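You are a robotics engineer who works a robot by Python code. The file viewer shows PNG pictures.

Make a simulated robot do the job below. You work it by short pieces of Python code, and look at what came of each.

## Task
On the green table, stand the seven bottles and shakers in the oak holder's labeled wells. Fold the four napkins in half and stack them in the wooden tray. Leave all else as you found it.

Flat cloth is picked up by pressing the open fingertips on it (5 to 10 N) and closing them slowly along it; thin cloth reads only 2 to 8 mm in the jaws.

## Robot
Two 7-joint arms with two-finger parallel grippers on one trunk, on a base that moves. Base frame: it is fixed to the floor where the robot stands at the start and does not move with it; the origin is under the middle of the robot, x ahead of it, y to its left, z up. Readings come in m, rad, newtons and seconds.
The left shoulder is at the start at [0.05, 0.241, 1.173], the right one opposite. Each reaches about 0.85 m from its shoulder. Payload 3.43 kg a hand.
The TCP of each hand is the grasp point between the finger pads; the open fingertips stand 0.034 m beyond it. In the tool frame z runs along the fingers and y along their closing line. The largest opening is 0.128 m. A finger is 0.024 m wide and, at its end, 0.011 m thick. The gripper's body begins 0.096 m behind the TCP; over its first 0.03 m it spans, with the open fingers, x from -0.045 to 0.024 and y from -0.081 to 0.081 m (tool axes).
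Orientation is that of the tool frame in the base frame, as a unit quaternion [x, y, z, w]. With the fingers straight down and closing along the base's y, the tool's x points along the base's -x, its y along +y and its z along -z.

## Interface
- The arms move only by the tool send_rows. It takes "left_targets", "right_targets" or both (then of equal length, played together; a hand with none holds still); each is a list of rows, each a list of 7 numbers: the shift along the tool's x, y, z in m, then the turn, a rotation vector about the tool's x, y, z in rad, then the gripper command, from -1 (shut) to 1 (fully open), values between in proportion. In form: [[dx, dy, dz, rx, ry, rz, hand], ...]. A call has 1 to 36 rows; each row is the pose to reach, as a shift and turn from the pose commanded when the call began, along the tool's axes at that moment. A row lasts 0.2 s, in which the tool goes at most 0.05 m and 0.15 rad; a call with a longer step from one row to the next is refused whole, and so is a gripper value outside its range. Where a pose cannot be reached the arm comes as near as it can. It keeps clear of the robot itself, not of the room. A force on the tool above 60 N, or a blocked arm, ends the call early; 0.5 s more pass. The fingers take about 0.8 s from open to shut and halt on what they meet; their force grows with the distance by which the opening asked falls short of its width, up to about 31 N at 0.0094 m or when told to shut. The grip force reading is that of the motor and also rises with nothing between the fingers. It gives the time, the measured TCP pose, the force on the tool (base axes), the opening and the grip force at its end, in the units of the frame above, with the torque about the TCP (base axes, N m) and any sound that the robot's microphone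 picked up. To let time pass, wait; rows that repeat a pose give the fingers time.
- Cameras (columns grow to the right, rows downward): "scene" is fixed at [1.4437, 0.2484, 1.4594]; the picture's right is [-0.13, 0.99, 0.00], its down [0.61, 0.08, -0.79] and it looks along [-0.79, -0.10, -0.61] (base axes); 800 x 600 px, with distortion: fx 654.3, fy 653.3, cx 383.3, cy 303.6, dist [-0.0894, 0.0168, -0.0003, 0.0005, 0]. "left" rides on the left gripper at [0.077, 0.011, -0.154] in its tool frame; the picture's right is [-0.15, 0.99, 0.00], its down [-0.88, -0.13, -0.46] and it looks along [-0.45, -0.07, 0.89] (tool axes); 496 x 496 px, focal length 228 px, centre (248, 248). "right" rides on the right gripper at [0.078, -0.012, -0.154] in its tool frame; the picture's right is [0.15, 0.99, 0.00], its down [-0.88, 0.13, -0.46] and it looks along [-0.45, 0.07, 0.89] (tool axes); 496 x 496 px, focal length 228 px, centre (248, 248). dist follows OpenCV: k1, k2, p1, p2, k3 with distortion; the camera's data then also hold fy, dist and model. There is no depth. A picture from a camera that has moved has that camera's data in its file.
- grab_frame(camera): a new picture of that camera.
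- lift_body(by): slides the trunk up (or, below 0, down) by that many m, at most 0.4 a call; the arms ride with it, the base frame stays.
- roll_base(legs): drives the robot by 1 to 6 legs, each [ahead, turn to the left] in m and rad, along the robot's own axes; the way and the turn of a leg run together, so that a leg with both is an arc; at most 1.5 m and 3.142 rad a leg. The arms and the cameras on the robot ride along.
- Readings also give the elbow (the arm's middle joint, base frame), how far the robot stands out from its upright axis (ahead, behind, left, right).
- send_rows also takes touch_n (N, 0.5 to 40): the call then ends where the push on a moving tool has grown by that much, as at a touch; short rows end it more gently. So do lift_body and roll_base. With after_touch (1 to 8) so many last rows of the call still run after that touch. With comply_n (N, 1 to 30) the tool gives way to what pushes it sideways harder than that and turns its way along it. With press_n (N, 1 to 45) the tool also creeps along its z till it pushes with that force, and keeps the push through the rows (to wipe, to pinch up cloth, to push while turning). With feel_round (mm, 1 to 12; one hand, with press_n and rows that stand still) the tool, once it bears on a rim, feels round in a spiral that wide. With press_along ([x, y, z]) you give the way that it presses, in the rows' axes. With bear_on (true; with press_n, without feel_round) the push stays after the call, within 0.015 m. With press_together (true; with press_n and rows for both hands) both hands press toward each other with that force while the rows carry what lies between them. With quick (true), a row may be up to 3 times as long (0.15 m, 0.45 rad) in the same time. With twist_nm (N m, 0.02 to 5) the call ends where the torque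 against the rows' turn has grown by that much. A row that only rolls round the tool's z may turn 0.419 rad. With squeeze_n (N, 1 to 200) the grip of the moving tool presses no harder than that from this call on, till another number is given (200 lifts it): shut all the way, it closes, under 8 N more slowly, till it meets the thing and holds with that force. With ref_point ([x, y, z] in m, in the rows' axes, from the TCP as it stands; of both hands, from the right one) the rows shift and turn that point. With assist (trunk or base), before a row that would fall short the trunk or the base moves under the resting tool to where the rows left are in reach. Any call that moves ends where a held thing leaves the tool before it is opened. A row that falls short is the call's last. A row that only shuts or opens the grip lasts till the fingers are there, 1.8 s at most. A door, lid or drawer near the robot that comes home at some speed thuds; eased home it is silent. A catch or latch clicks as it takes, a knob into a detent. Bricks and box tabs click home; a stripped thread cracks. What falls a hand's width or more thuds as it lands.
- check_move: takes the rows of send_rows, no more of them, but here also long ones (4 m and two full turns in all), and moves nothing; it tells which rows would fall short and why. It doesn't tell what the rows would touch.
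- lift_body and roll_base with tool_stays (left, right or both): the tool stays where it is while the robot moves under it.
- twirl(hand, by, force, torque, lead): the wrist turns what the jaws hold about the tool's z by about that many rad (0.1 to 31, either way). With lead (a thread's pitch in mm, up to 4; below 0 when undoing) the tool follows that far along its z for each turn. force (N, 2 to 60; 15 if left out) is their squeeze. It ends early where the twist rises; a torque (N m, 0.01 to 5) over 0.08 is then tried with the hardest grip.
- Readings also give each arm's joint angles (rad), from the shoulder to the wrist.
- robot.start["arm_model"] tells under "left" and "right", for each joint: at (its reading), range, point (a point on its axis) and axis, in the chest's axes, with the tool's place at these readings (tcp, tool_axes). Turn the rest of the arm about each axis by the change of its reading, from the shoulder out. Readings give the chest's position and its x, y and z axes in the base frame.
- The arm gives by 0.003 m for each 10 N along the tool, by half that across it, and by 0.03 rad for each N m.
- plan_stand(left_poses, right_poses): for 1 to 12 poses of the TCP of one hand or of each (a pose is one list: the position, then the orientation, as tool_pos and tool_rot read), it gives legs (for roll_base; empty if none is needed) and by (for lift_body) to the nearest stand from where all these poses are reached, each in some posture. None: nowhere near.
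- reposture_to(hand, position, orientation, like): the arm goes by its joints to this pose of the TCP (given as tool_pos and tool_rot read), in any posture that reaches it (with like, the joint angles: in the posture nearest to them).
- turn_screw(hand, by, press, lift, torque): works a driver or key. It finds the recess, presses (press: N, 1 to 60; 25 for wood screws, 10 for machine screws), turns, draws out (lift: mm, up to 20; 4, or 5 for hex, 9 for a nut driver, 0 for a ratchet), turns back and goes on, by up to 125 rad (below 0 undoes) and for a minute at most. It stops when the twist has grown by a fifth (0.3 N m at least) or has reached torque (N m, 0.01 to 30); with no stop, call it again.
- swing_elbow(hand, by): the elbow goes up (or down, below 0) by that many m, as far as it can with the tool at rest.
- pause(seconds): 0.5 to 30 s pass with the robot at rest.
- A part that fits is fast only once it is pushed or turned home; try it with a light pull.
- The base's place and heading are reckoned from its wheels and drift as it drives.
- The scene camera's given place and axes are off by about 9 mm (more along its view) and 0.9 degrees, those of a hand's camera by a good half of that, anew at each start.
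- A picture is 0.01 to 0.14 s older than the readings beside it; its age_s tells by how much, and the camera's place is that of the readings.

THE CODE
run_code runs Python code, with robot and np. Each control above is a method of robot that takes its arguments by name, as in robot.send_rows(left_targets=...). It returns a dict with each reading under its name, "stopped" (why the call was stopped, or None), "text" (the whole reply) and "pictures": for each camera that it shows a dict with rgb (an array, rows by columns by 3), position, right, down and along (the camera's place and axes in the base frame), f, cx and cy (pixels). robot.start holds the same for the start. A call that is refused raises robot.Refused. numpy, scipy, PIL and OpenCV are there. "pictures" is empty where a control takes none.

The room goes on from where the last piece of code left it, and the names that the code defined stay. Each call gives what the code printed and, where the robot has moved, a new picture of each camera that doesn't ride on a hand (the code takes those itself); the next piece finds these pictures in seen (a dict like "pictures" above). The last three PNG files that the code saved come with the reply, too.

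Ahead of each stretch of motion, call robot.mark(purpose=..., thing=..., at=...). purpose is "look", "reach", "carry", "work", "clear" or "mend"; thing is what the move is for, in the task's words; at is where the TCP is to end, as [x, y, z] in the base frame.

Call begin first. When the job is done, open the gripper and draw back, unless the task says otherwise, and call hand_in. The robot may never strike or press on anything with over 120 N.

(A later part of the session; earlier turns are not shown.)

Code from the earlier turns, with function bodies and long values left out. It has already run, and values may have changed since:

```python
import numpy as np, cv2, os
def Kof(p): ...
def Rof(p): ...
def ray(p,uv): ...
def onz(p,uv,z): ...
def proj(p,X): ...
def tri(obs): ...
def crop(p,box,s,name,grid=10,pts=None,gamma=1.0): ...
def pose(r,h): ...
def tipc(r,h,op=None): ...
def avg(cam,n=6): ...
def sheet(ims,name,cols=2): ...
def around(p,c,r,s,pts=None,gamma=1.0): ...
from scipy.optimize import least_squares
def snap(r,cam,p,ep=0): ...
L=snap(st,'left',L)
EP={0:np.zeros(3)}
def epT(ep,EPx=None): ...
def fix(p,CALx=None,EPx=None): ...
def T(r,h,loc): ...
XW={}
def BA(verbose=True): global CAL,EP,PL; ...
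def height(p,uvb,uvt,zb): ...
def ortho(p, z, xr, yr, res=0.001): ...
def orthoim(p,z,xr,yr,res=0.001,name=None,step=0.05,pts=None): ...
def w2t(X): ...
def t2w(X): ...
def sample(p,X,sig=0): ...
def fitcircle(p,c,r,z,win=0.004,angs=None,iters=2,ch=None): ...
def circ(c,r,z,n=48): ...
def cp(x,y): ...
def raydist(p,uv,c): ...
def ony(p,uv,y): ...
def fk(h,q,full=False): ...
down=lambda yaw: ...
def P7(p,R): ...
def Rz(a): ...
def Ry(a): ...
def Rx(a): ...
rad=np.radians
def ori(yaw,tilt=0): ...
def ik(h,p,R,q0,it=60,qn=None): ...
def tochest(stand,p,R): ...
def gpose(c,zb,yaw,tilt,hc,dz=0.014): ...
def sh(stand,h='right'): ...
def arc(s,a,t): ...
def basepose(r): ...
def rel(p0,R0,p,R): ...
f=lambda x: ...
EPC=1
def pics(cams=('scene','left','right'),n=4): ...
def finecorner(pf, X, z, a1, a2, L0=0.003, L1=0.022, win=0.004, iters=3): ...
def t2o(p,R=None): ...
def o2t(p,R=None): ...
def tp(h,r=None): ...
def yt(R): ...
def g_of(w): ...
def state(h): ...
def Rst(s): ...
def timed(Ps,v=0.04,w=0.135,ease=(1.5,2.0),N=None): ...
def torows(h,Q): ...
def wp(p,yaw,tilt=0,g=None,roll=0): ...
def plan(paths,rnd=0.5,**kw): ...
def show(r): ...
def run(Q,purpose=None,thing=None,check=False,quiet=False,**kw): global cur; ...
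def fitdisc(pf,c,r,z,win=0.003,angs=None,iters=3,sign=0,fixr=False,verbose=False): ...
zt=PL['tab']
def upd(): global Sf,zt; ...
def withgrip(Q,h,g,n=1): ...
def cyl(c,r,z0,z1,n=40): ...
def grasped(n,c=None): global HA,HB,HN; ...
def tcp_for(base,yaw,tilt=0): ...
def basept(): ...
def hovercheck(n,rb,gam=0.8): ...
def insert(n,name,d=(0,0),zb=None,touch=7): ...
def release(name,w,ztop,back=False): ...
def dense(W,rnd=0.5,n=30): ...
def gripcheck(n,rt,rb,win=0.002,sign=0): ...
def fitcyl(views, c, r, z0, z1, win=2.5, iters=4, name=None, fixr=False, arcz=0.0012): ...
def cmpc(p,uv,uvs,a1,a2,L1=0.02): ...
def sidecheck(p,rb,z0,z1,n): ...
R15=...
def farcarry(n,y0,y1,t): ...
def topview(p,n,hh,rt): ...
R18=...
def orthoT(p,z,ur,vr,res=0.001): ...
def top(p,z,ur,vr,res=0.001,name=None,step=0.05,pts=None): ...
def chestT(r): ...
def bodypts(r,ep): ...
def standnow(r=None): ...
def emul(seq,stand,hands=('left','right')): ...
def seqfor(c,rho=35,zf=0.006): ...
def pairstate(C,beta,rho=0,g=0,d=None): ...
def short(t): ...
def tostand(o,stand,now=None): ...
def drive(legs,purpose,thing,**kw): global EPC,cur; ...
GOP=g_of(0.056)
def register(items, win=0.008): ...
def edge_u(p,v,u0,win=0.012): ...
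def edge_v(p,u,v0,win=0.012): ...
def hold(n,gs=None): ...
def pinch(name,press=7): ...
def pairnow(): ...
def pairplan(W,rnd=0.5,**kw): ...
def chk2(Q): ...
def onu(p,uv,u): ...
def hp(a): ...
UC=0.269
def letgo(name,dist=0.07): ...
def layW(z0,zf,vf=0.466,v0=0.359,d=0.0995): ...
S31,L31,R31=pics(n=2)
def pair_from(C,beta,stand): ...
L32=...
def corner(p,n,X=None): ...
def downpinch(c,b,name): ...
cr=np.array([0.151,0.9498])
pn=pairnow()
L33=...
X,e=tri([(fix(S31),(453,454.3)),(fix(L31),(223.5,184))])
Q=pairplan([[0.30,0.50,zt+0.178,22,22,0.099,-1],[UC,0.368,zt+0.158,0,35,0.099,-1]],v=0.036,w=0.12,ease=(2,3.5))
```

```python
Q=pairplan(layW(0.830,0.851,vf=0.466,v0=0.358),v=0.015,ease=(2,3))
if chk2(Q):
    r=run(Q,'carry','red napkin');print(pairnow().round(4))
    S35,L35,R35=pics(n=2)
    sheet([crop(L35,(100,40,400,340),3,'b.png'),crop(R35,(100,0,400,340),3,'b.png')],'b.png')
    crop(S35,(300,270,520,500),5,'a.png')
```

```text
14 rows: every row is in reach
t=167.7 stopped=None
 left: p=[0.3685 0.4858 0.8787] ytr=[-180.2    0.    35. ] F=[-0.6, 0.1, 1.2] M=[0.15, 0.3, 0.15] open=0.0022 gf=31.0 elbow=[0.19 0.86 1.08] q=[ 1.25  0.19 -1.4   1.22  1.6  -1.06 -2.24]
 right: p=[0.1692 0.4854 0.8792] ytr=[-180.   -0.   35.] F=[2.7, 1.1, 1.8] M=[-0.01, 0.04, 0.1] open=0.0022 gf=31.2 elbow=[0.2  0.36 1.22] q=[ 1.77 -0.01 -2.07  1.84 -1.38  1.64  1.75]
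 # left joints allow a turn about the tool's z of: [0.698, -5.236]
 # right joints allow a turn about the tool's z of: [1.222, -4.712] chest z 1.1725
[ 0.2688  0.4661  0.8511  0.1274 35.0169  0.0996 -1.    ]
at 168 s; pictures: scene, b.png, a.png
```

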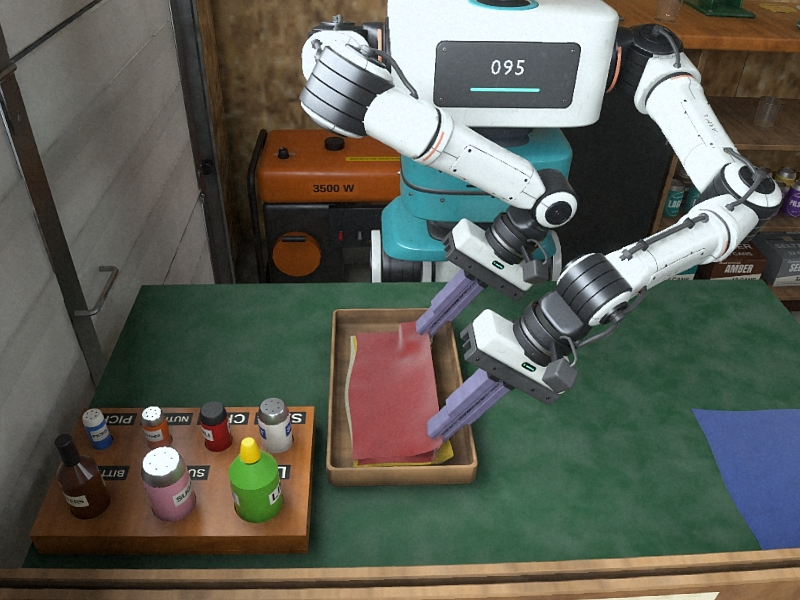

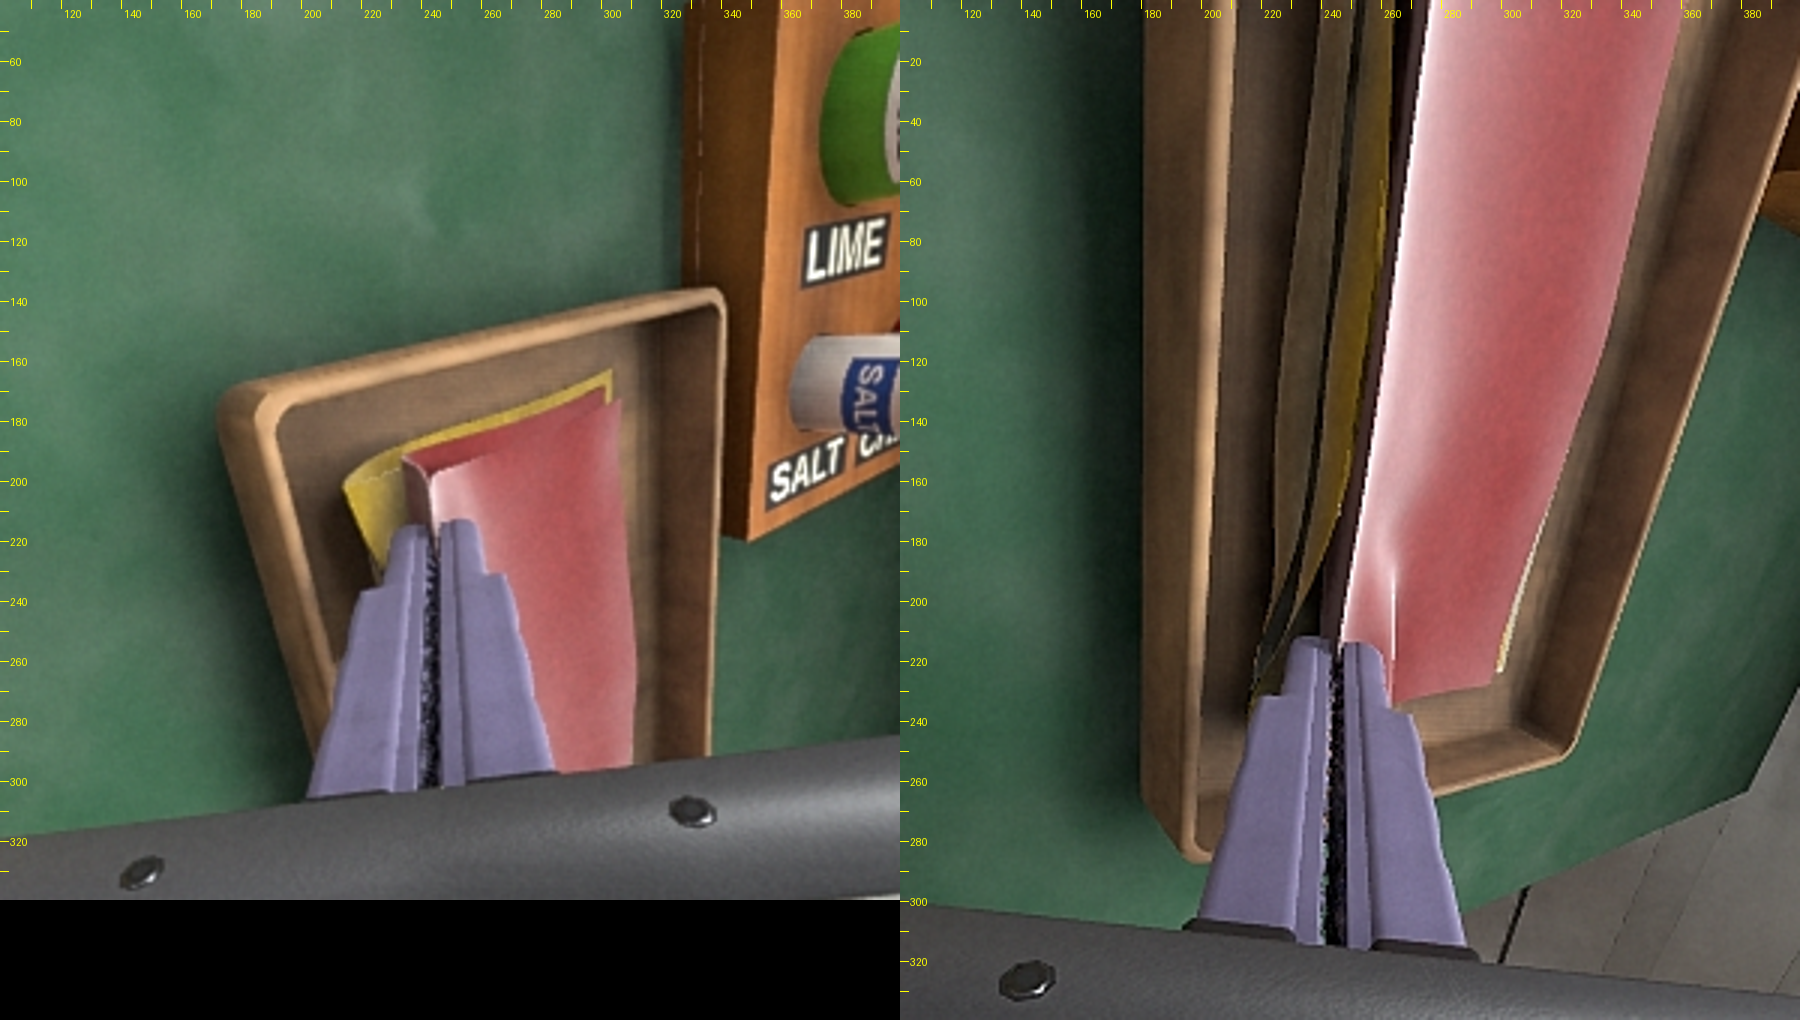

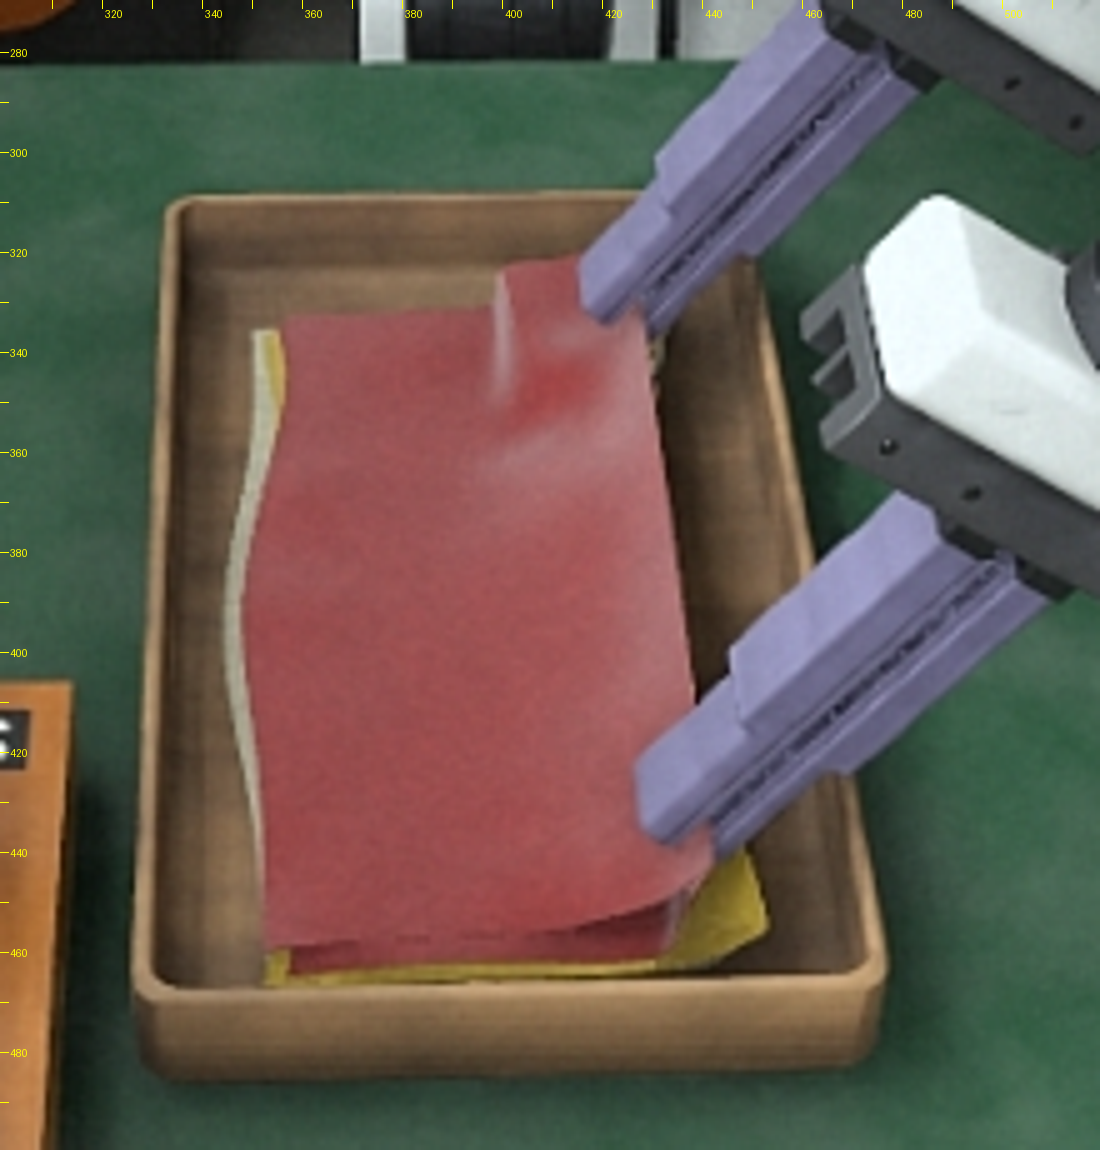

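```python
def letgo(name,dist=0.07,pull=(0,0)):
    g=g_of(0.014);Q={}
    for h,dv in zip(('left','right'),pull):
        s=state(h);z=Rst(s)[:,2];rows=[]
        if any(pull):
            rows+=[np.r_[s[:3]+[0,dv*k,0],s[3:],-1] for k in(0.5,1)];s[1]+=dv
        rows.append(np.r_[s,g])
        for t in (0.004,0.012,0.024,0.040,0.058,dist): rows.append(np.r_[s[:3]-z*t,s[3:],g])
        Q[h]=np.array(rows)
    return run(Q,'clear',name)
r=letgo('red napkin',pull=(0.004,0.007))
S36,L36,R36=pics(n=2)
sheet([crop(L36,(100,40,400,340),3,'b.png'),crop(R36,(100,0,400,340),3,'b.png')],'b.png')
crop(S36,(300,270,520,500),5,'a.png')
```

```text
t=170.2 stopped=None
 left: p=[0.369  0.5304 0.9356] ytr=[-180.2    0.2   35. ] F=[1.6, 0.1, -1.2] M=[-0.16, 0.27, -0.24] open=0.0139 gf=0.1 elbow=[0.19 0.91 1.11] q=[ 1.34  0.33 -1.36  1.36  1.68 -1.15 -2.21]
 right: p=[0.1684 0.5327 0.9371] ytr=[-180.   -0.   35.] F=[0.0, 1.1, -0.5] M=[-0.34, -0.18, 0.11] open=0.0139 gf=0.1 elbow=[0.19 0.39 1.25] q=[ 1.85 -0.1  -1.94  1.74 -1.24  1.75  1.72]
 # left joints allow a turn about the tool's z of: [0.698, -5.236]
 # right joints allow a turn about the tool's z of: [1.396, -4.712] chest z 1.1713
at 170 s; pictures: scene, b.png, a.png
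```

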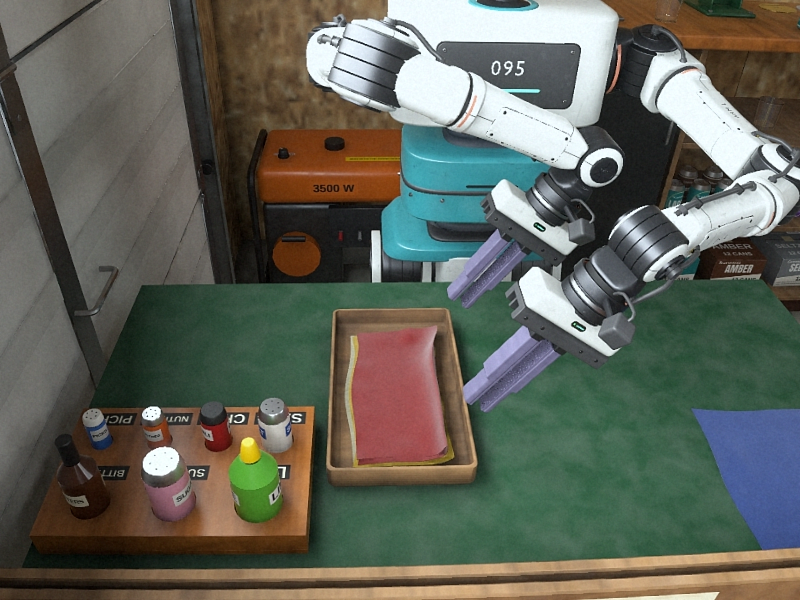

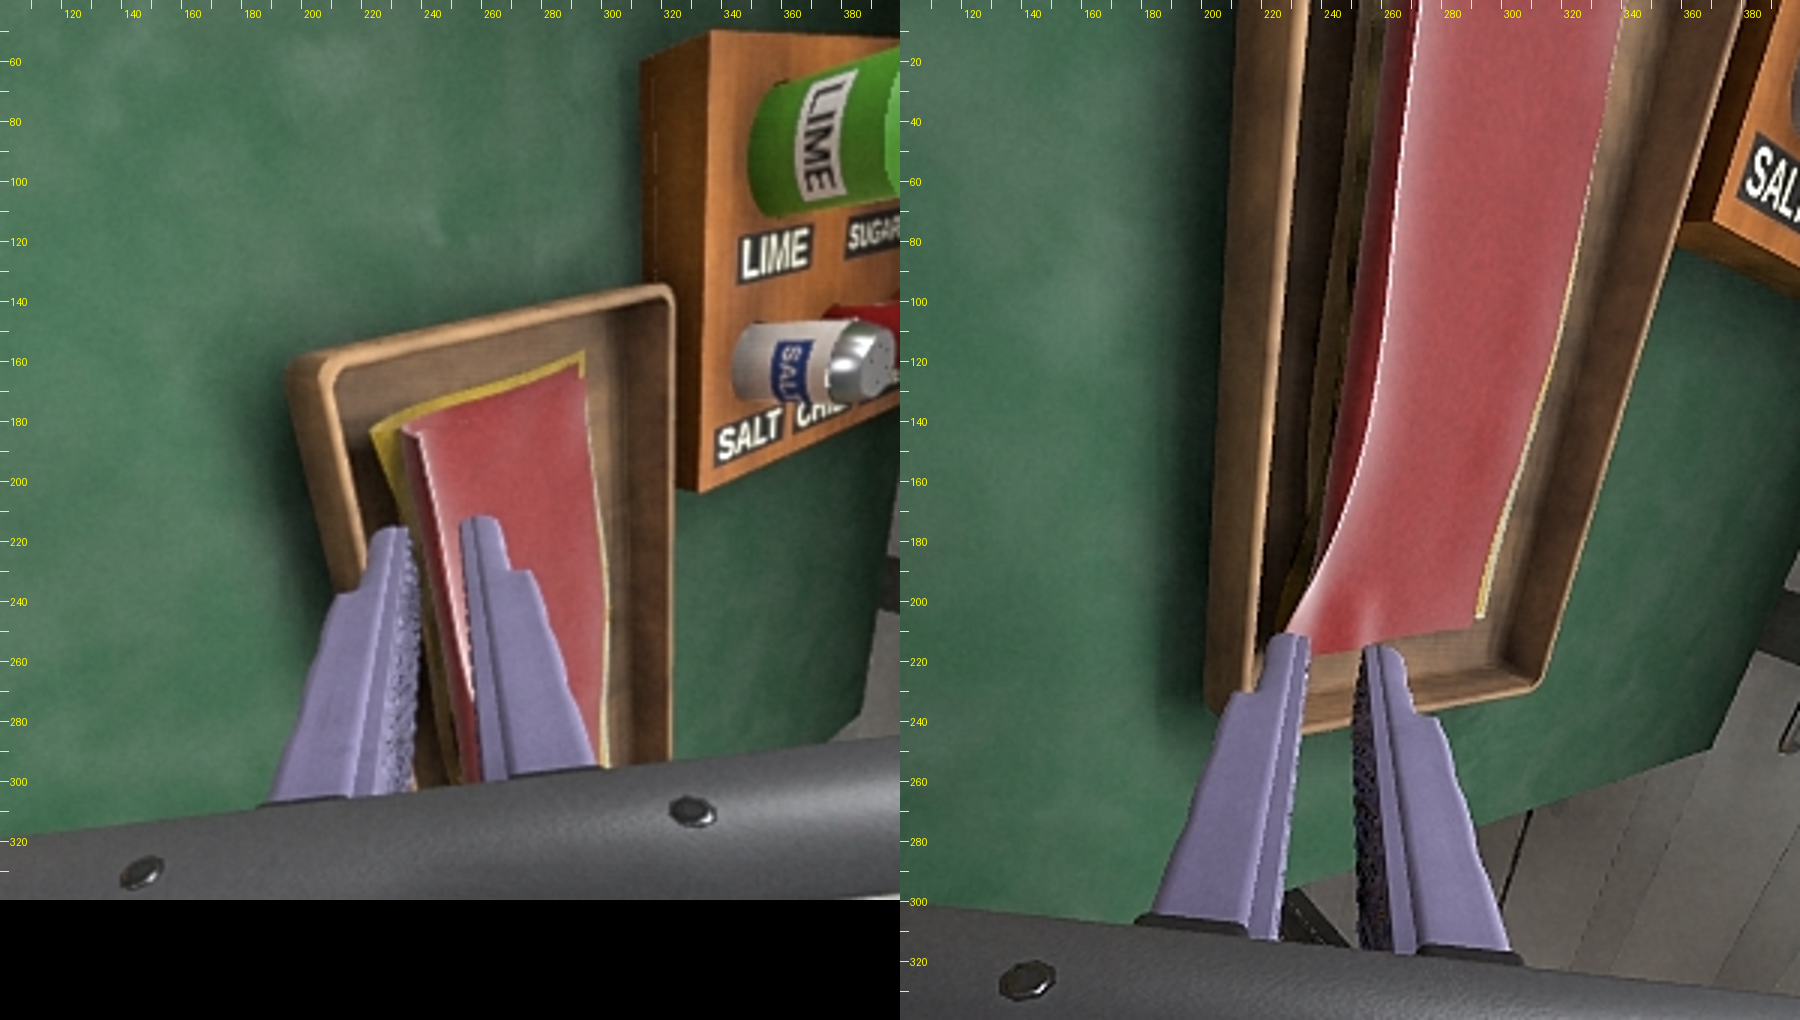

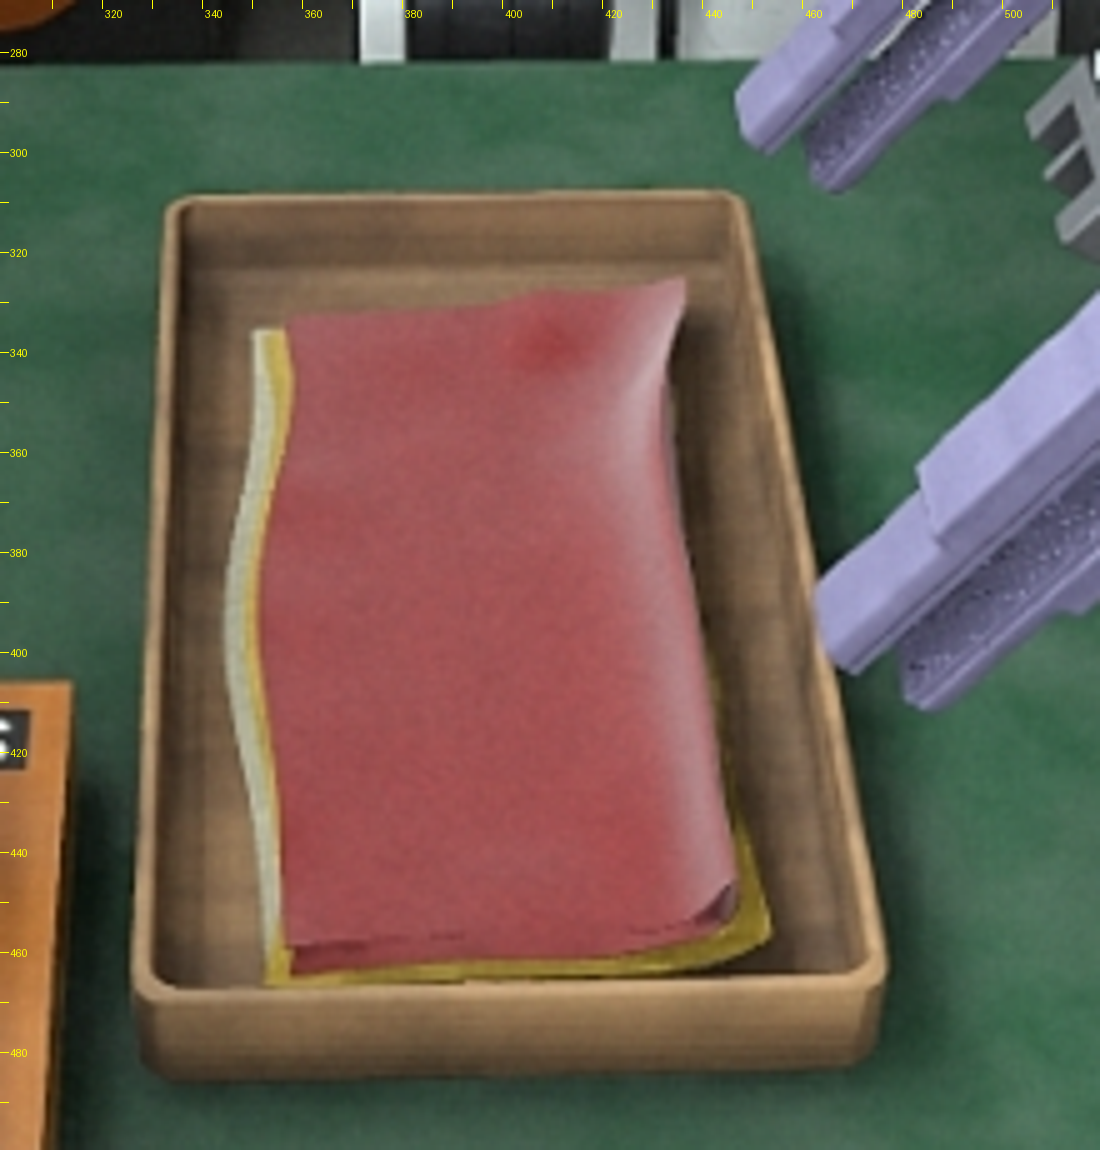

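```python
print('fridge foot',w2t(onz(fix(L32),(66,250),0)).round(2),w2t(onz(fix(L32),(0,145),0)).round(2),w2t(onz(fix(L32),(66,280),0)).round(2))
print('table foot',w2t(onz(fix(L),(353,155),0)).round(3))
X,e=tri([(fix(S36),(446,446)),(fix(L36),(239,184.5))]);print('lip far',w2t(X).round(4),e)
X,e=tri([(fix(S36),(436.3,324.7)),(fix(R36),(227,214))]);print('lip near',w2t(X).round(4),e)
for v in(0.845,0.855,0.9,0.95): a,b=edge_u(L33,v,0.31),edge_u(L33,v,0.562);print(v,round(a,4),round(b,4),round((a+b)/2,4))
cb=(0.437,0.952);bb=90
SB=(-0.14,0.775,10.0,1.173)
print(short(emul([pairstate([*cb,zt+0.12],bb,0,GOP),pairstate([*cb,zt],bb,0,GOP),pairstate([*cb,zt+0.185],bb,0,GOP)],SB)))
for a,t in((-0.085,-52),(-0.095,-56)):
    s=arc([SB[0],SB[1],rad(SB[2])],a,rad(t));TB=(s[0],s[1],np.degrees(s[2]),1.173)
    o=tostand(pairstate([*cb,zt+0.185],bb,0,GOP),SB,np.array(TB))
    sq=[o,pairstate([UC,0.39,zt+0.18],18,20),pairstate([UC,0.368,zt+0.165],0,35),pairstate([UC,0.355,0.95],0,35),pairstate([UC,0.425,0.90],0,35),pairstate([UC,0.47,0.858],0,35),pairstate([UC,0.52,0.93],0,35)]
    print(np.round(TB,3),short(emul(sq,TB)))
s0=np.array([*standnow()[:2],rad(standnow()[2])]);tg=np.array([SB[0],SB[1],rad(SB[2])])
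for a1,t1 in((-0.2,0),(-0.2,-0.35)):
    f=lambda x: arc(arc(arc(s0,a1,t1),0,x[0]),x[1],x[2])-tg
    x=least_squares(f,[1,0.3,-0.8]).x;legs=[[a1,t1],[0,x[0]],[x[1],x[2]]];print(np.round(legs,3))
    s=s0;gaps=[]
    for a,t in legs:
        for k in np.linspace(0,1,9): q=arc(s,a*k,t*k);gaps.append(-q[0]-0.07*np.cos(q[2])-0.195*abs(np.sin(q[2])))
        s=arc(s,a,t)
    print(np.round(gaps,3))
```

```text
fridge foot [-0.92  0.73  0.  ] [-0.92  1.28  0.  ] [-1.03  0.55  0.  ]
table foot [0.047 1.017 0.   ]
lip far [0.3946 0.4773 0.855 ] [array([-0., -0.]), array([-0., -0.])]
lip near [0.1537 0.4898 0.847 ] [array([0.5, 0.7]), array([0.8, 0.7])]
0.845 0.3108 0.5617 0.4362
0.855 0.3123 0.5613 0.4368
0.9 0.3164 0.5639 0.4402
0.95 0.3154 0.5691 0.4422
every row is in reach
[ -0.219   0.798 -42.      1.173] every row is in reach
[ -0.227   0.803 -46.      1.173] right hand would fall short: row 7 (row 7: the arm would meet the robot's body; short by 0.088 m and 0.0 rad; no clear postur
[[-0.2    0.   ]
 [ 0.     1.286]
 [ 0.3   -1.109]]
[0.082 0.107 0.132 0.157 0.182 0.207 0.232 0.257 0.282 0.282 0.252 0.225
 0.2   0.18  0.164 0.152 0.146 0.146 0.146 0.133 0.119 0.105 0.091 0.077
 0.063 0.05  0.037]
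[[-0.2   -0.35 ]
 [ 0.     1.458]
 [ 0.269 -0.931]]
[0.082 0.098 0.115 0.132 0.149 0.165 0.182 0.199 0.215 0.215 0.246 0.276
 0.242 0.211 0.185 0.165 0.15  0.143 0.143 0.13  0.117 0.104 0.09  0.076
 0.063 0.05  0.037]
at 170 s; pictures: scene
```

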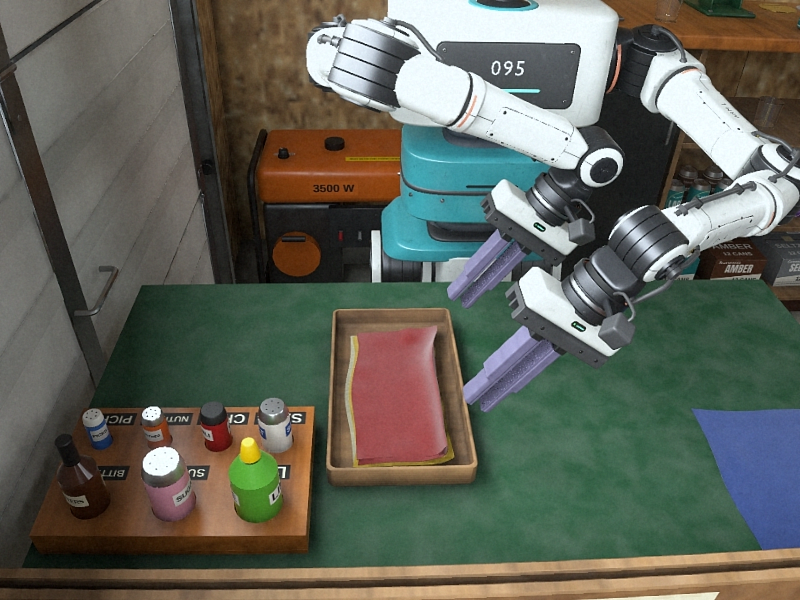

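```python
SA1=np.array([-0.2753,0.5642,18.95])
def torobot(X,s): return Rz(-rad(s[2]))@(np.array(X)-[s[0],s[1],0])
for uv in((158,172),(210,180),(186,186)):
    print('wheel',torobot(w2t(onz(fix(R18),uv,0.09)),SA1).round(3))
for uv in((240,68),(230,69)): print('wheelL',onz(fix(L),uv,0.09).round(3))
X,e=tri([(fix(R18),(214,58)),(fix(R15),(206,117))]);print('left knee hub (inner face)',torobot(w2t(X),SA1).round(3),e)
X,e=tri([(fix(R18),(228,125)),(fix(R15),(207,182))]);print('right knee front',torobot(w2t(X),SA1).round(3),e)
crop(L,(330,130,496,230),8,'a.png',pts=[proj(fix(L),t2w([u,v,z])) for u,v in((0.04,1.02),(0.04,1.06),(0.08,1.02)) for z in np.arange(0,0.8,0.1)])
for p_ in((0.19,0.165),(0.19,0.22),(0.12,0.22)): print((np.array(SB[:2])+Rz(rad(SB[2]))[:2,:2]@p_).round(3))
```

```text
wheel [-0.141 -0.195  0.09 ]
wheel [ 0.082 -0.204  0.09 ]
wheel [-0.019 -0.241  0.09 ]
wheelL [0.079 0.219 0.09 ]
wheelL [0.077 0.177 0.09 ]
left knee hub (inner face) [0.106 0.066 0.444] [array([-1.9, -1.7]), array([1.5, 1.9])]
right knee front [ 0.161 -0.087  0.407] [array([0.2, 0.1]), array([-0.2, -0.2])]
[0.018 0.97 ]
[0.009 1.025]
[-0.06   1.012]
at 170 s; pictures: a.png
```

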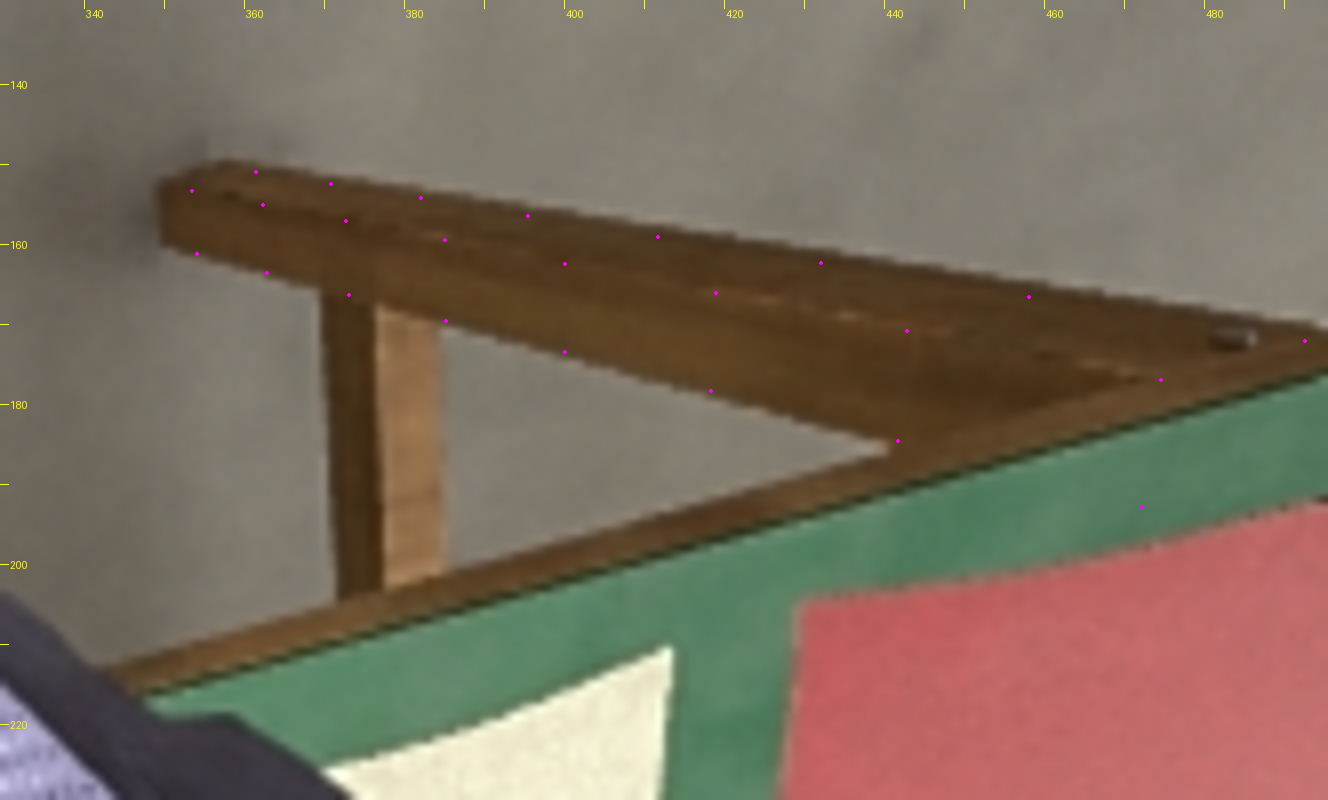

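```python
c,b=pair_from([*cb,zt+0.13],bb,SB);print(c,b)
Q=pairplan([[*c,b,0,0.1,GOP]],v=0.042,w=0.135,ease=(1.5,2))
a1,t1=-0.19,0.0
f=lambda x: arc(arc(arc(s0,a1,t1),0,x[0]),x[1],x[2])-tg
x=least_squares(f,[1,0.3,-0.8]).x;legs=[[a1,t1],[0,x[0]],[x[1],x[2]]];print(np.round(legs,3))
if chk2(Q):
    r=run(Q,'reach','blue napkin',quiet=True)
    if r['stopped'] is None:
        r=drive(legs,'reach','blue napkin')
        S37,L37,R37=pics(n=3)
        sheet([crop(p,(0,0,496,340),2,'b.png',pts=[proj(fix(p),XW[k]) for k in XW if k[:3] in('blu',)]) for p in(L37,R37)],'b.png')
```

```text
[0.44675514 0.65750443 0.94721156] 79.86756470090526
[[-0.19   0.   ]
 [ 0.     1.334]
 [ 0.294 -1.158]]
14 rows: every row is in reach
t=185.3 stopped=stopped in leg 3: the robot was blocked (the scanner: something stands in the base's way); the commanded pose is now the measured one
 left: p=[0.4145 1.079  0.9813] ytr=[-86.7  -0.1   0.2] F=[-0.7, -0.5, 1.4] M=[0.02, -0.06, 0.0] open=0.0561 gf=0.0 elbow=[0.12 1.16 1.19] q=[ 1.62  0.3  -1.49  0.86  1.54 -1.67 -1.18]
 right: p=[0.4259 0.8805 0.9812] ytr=[-86.8   0.2  -0. ] F=[1.1, 1.7, 0.6] M=[-0.3, 0.29, 0.03] open=0.0561 gf=0.1 elbow=[0.25 0.63 1.21] q=[ 1.72  0.01 -1.71  0.81 -1.37  1.57 -0.6 ]
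 # stops so far: 1
 # stopped in leg 3: the robot was blocked (the scanner: something stands in the base's way); the commanded pose is now the measured one chest z 1.1711
stand [-0.145  0.77  13.318  1.171] planned [-0.14   0.775] 10.0
at 185 s; pictures: scene, b.png
```

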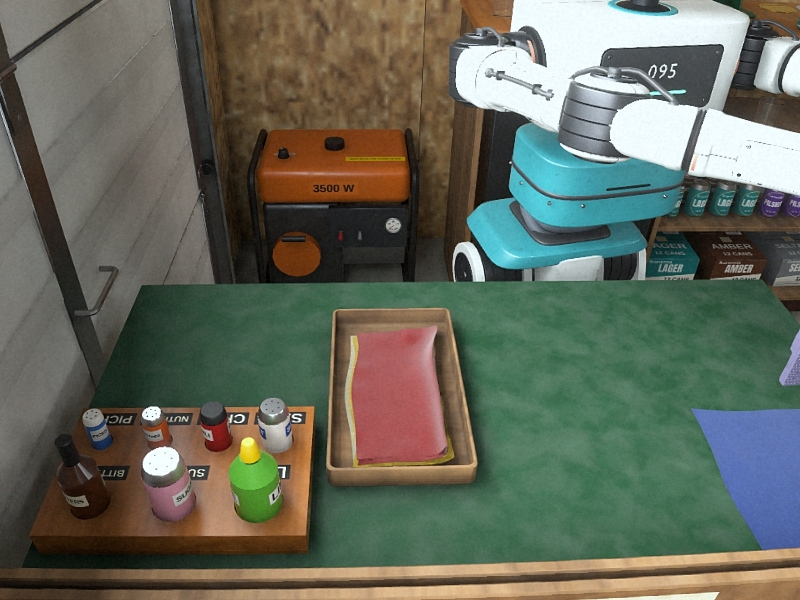

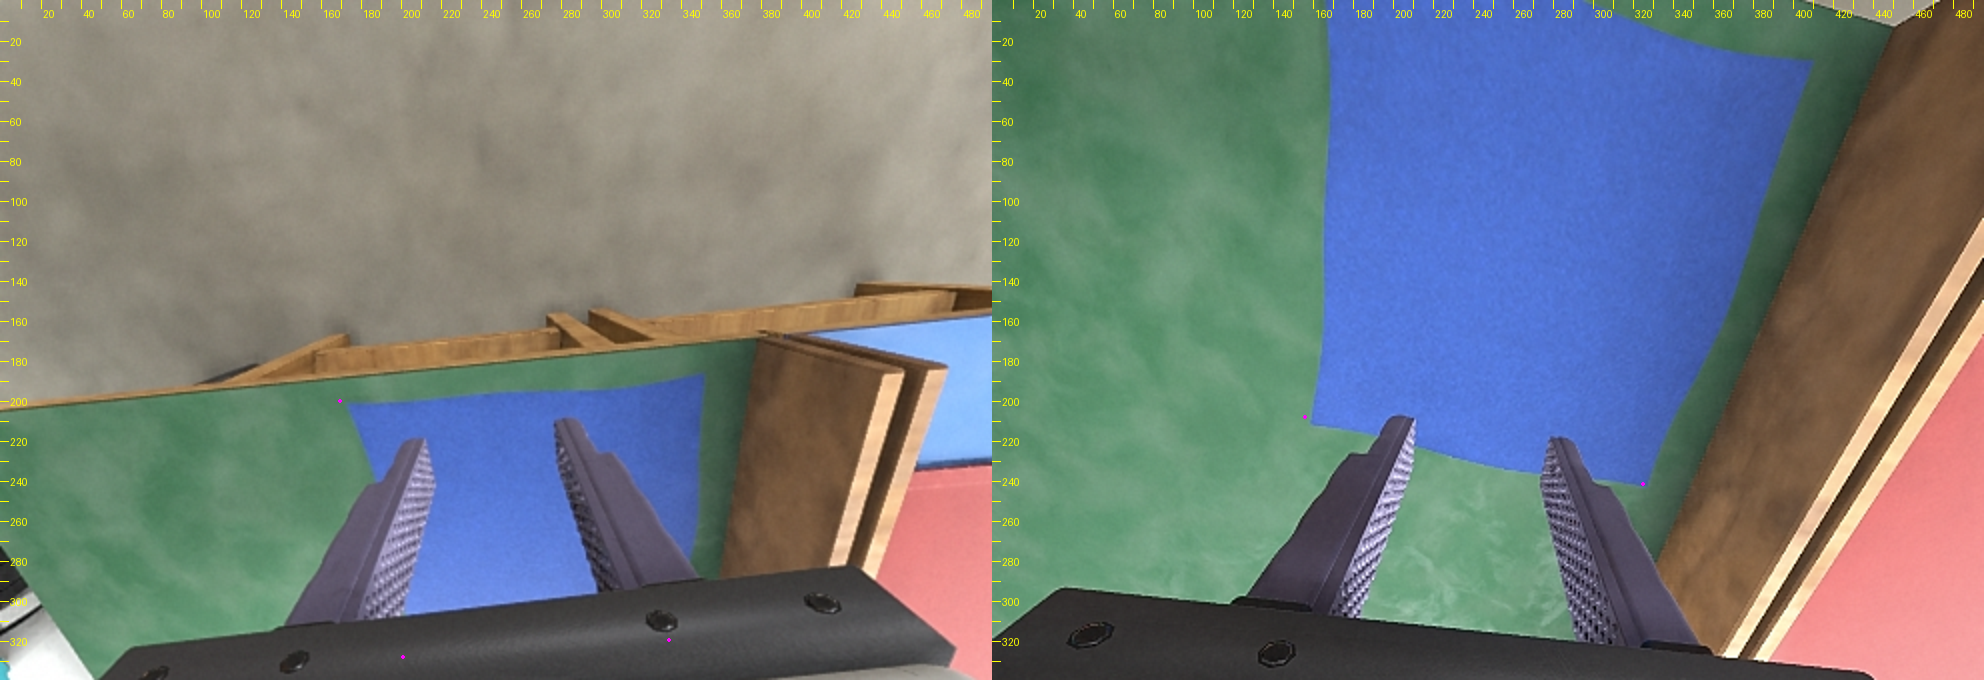

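```python
register([(R37,'blue_nr'),(R37,'blue_fr'),(L37,'blue_nl')],win=0.012)
K={k:corner(p,'blue_'+k,X) for p,k,X in((R37,'nr',None),(R37,'fr',None),(L37,'nl',None),(L37,'fl',onz(fix(L37),(351.5,186),zt+0.002)))};print(K)
print('fl by right',w2t(onz(fix(R37),(410,29),zt+0.002)))
ur=(edge_u(R37,0.85,0.312)+edge_u(R37,0.85,0.561))/2;ul=(edge_u(L37,1.05,0.315)+edge_u(L37,1.05,0.563))/2
vr=edge_v(R37,ur-0.02,0.825);vl=edge_v(L37,ul,1.078);print(ur,ul,vr,vl,(K['nr']+K['fr'])/2,(K['nl']+K['fl'])/2)
cb=np.array([(ur+ul)/2,(vr+vl)/2]);bb=np.degrees(np.arctan2(0.2,ul-ur));print(cb,bb,pairnow().round(4),standnow())
print(emul([pairstate([*cb,zt+0.05],bb,0,GOP),pairstate([*cb,zt],bb,0,GOP),pairstate([cb[0]-0.015,cb[1],zt+0.185],bb,0,GOP)],standnow()))
sh_=sh(tuple(standnow()),'left');print(np.linalg.norm(pairstate([*cb,zt],bb)['left'][:3]+[0,0,0.236]-sh_),np.linalg.norm(pairstate([*cb,zt],bb)['right'][:3]+[0,0,0.236]-sh(tuple(standnow()))))
```

```text
shift [-0.004   0.0019 -0.0029] res mm [-0.4 -2.1  0.1  0.4  0.3  0.7]
shift [-0. -0. -0.] res mm [-0.4 -2.1  0.1  0.4  0.3  0.7]
{'nr': array([0.30801286, 0.8292709 ]), 'fr': array([0.56118073, 0.82818446]), 'nl': array([0.30787607, 1.07926192]), 'fl': array([0.56056588, 1.07824152])}
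fl by right [0.55762912 1.07798737 0.81921156]
0.43525 0.43725 0.8239 1.0763999999999998 [0.43459679 0.82872768] [0.43422098 1.07875172]
[0.43625 0.95015] 89.42706130231652 [ 4.16800e-01  9.82100e-01  9.47300e-01  9.31103e+01  8.07000e-02
  9.95000e-02 -1.25000e-01] [-0.14950785  0.77369822 13.15333364  1.1711    ]
every row is in reach
0.5995868475475705 0.5731244492290897
at 185 s; pictures: scene
```

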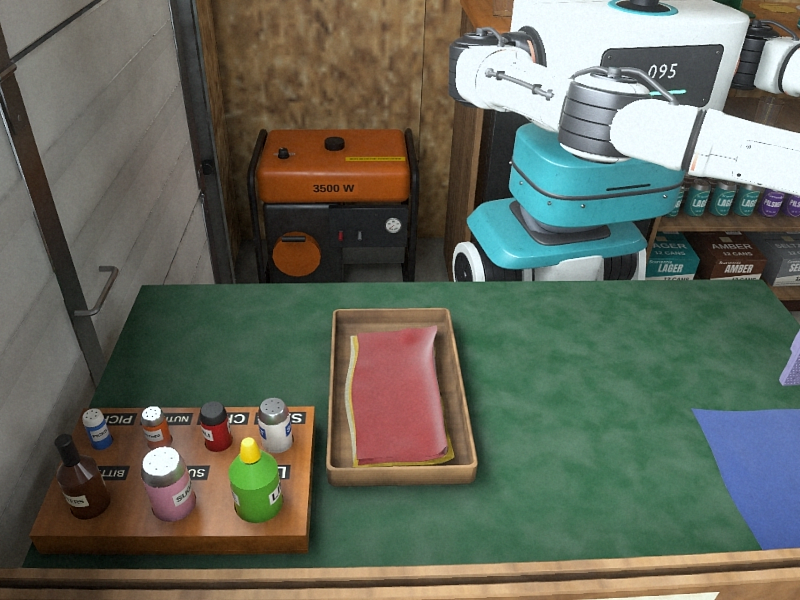

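```python
print(pairnow().round(4),standnow().round(3))
cb=np.array([0.4358,0.950]);bb=89.6
Q=pairplan([[cb[0],cb[1],zt+0.05,bb,0,0.1,GOP],[cb[0],cb[1],zt+0.007,bb,0,0.1,GOP]],v=0.03,ease=(1.5,3))
if chk2(Q):
    r=run(Q,'reach','blue napkin',quiet=True);pn=pairnow();print(pn.round(4),r['stopped'])
    if r['stopped'] is None and np.linalg.norm(pn[:2]-cb)<0.004 and abs(pn[3]-bb)<1.2: r=pinch('blue napkin')
    Lx,Rx_=pics(('left','right'),n=2)
    sheet([crop(Lx,(100,100,400,340),3,'b.png'),crop(Rx_,(100,100,400,340),3,'b.png')],'b.png')
```

```text
[ 4.16800e-01  9.82100e-01  9.47300e-01  9.31103e+01  8.07000e-02
  9.95000e-02 -1.25000e-01] [-0.15   0.774 13.153  1.171]
7 rows: every row is in reach
[ 0.4359  0.9499  0.8241 89.749   0.1239  0.1    -0.125 ] None
t=196.1 stopped=None
 left: p=[0.4364 1.0492 0.8554] ytr=[-90.7  -0.1   0.4] F=[0.3, -0.3, 7.2] M=[0.0, 0.11, 0.04] open=0.0047 gf=3.1 elbow=[0.14 1.1  1.12] q=[ 1.41  0.09 -1.5   0.55  1.44 -1.46 -1.35]
 right: p=[0.4336 0.8508 0.855 ] ytr=[-90.2  -0.2   0. ] F=[-3.3, 1.6, 6.4] M=[-0.57, 0.01, -0.05] open=0.0022 gf=27.3 elbow=[0.26 0.62 1.15] q=[ 1.51  0.08 -1.79  0.84 -1.46  1.37 -0.58]
 # left joints allow a turn about the tool's z of: [1.571, -4.363]
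 # right joints allow a turn about the tool's z of: [3.491, -2.443]
 # stops so far: 1 chest z 1.1711
at 196 s; pictures: scene, b.png
```

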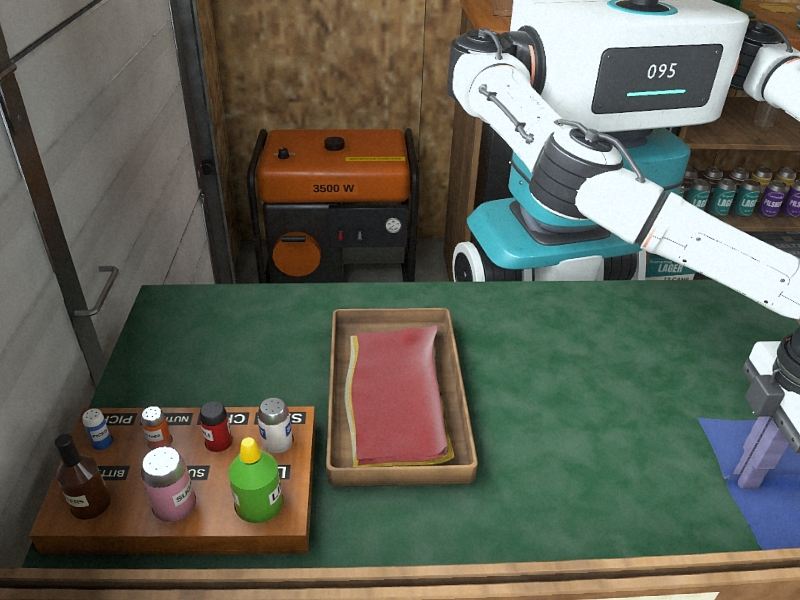

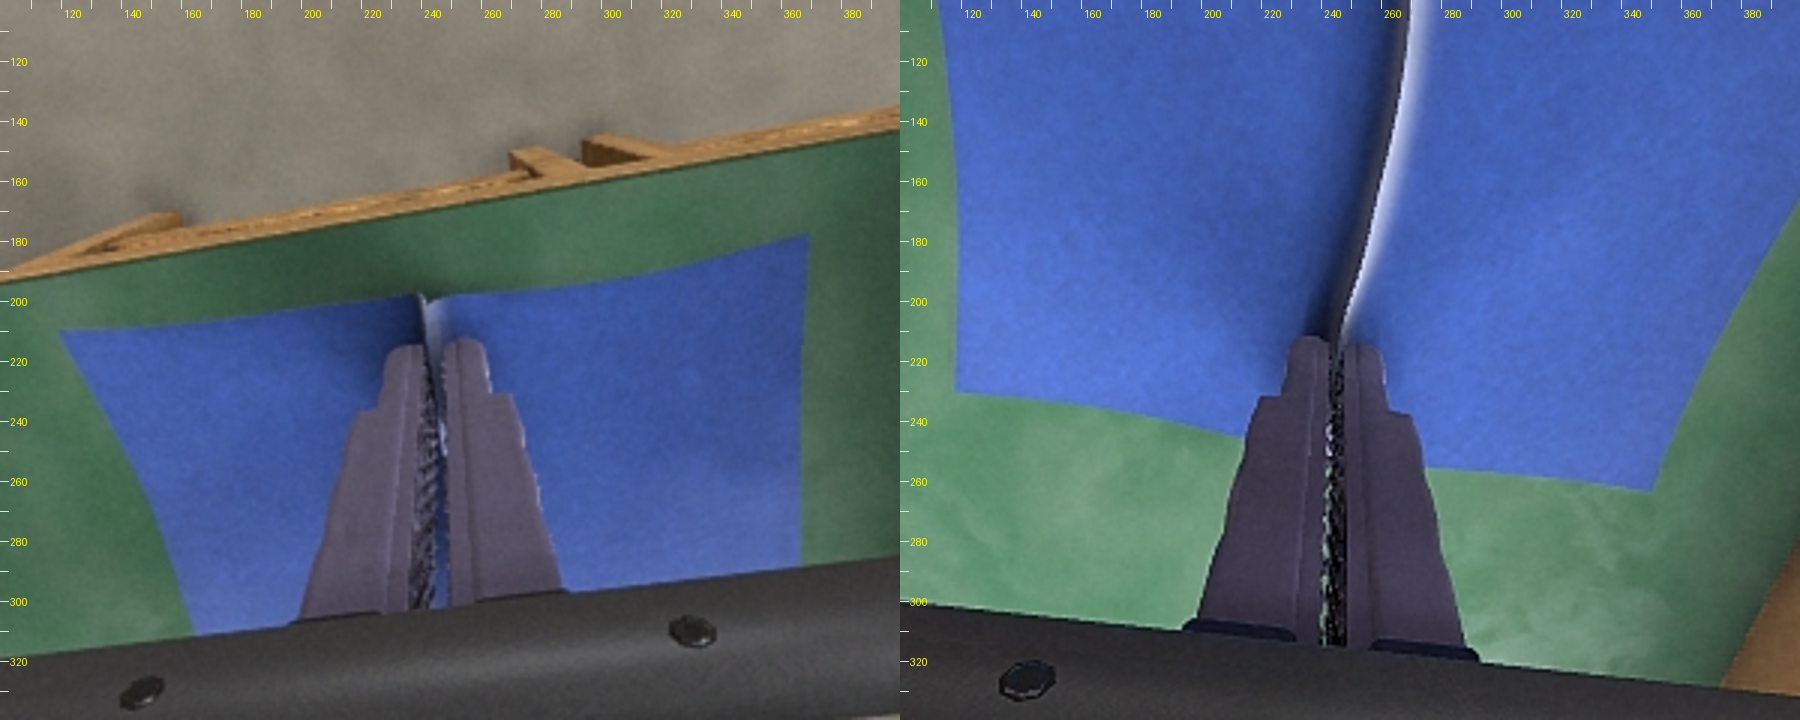

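```python
r=robot.grab_frame(camera='left');print(r['text'][:700])
crop(r['pictures']['left'],(180,160,310,310),6,'b.png')
```

```text
taken
at 196 s; pictures: b.png
```

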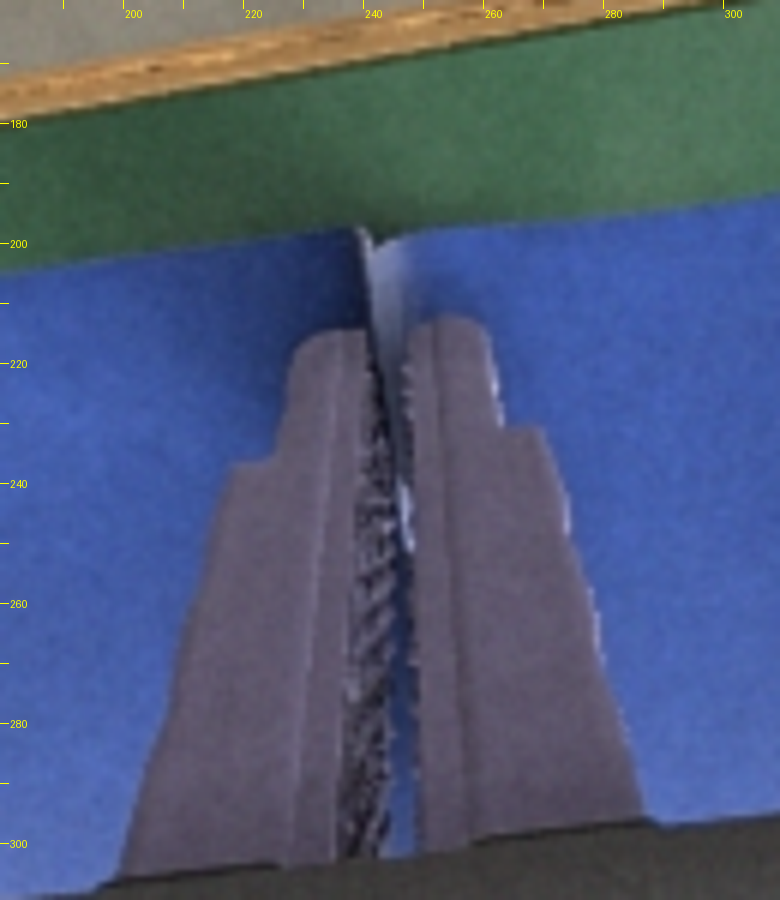

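```python
r=run(hold(2,[-1,-1]),'work','blue napkin')
Lx=pics(('left',),n=1)[0];crop(Lx,(180,160,310,310),6,'b.png')
```

```text
t=196.6 stopped=None
 left: p=[0.4364 1.0492 0.8554] ytr=[-90.7  -0.1   0.4] F=[0.4, -0.1, 7.1] M=[-0.02, 0.14, 0.03] open=0.0047 gf=3.3 elbow=[0.14 1.1  1.12] q=[ 1.41  0.09 -1.5   0.55  1.44 -1.46 -1.35]
 right: p=[0.4336 0.8508 0.855 ] ytr=[-90.2  -0.2   0. ] F=[-3.3, 1.6, 6.4] M=[-0.56, 0.01, -0.06] open=0.0022 gf=27.3 elbow=[0.26 0.62 1.15] q=[ 1.51  0.08 -1.79  0.84 -1.46  1.37 -0.58]
 # left joints allow a turn about the tool's z of: [1.571, -4.363]
 # right joints allow a turn about the tool's z of: [3.491, -2.443]
 # stops so far: 1 chest z 1.1711
at 197 s; pictures: scene, b.png
```

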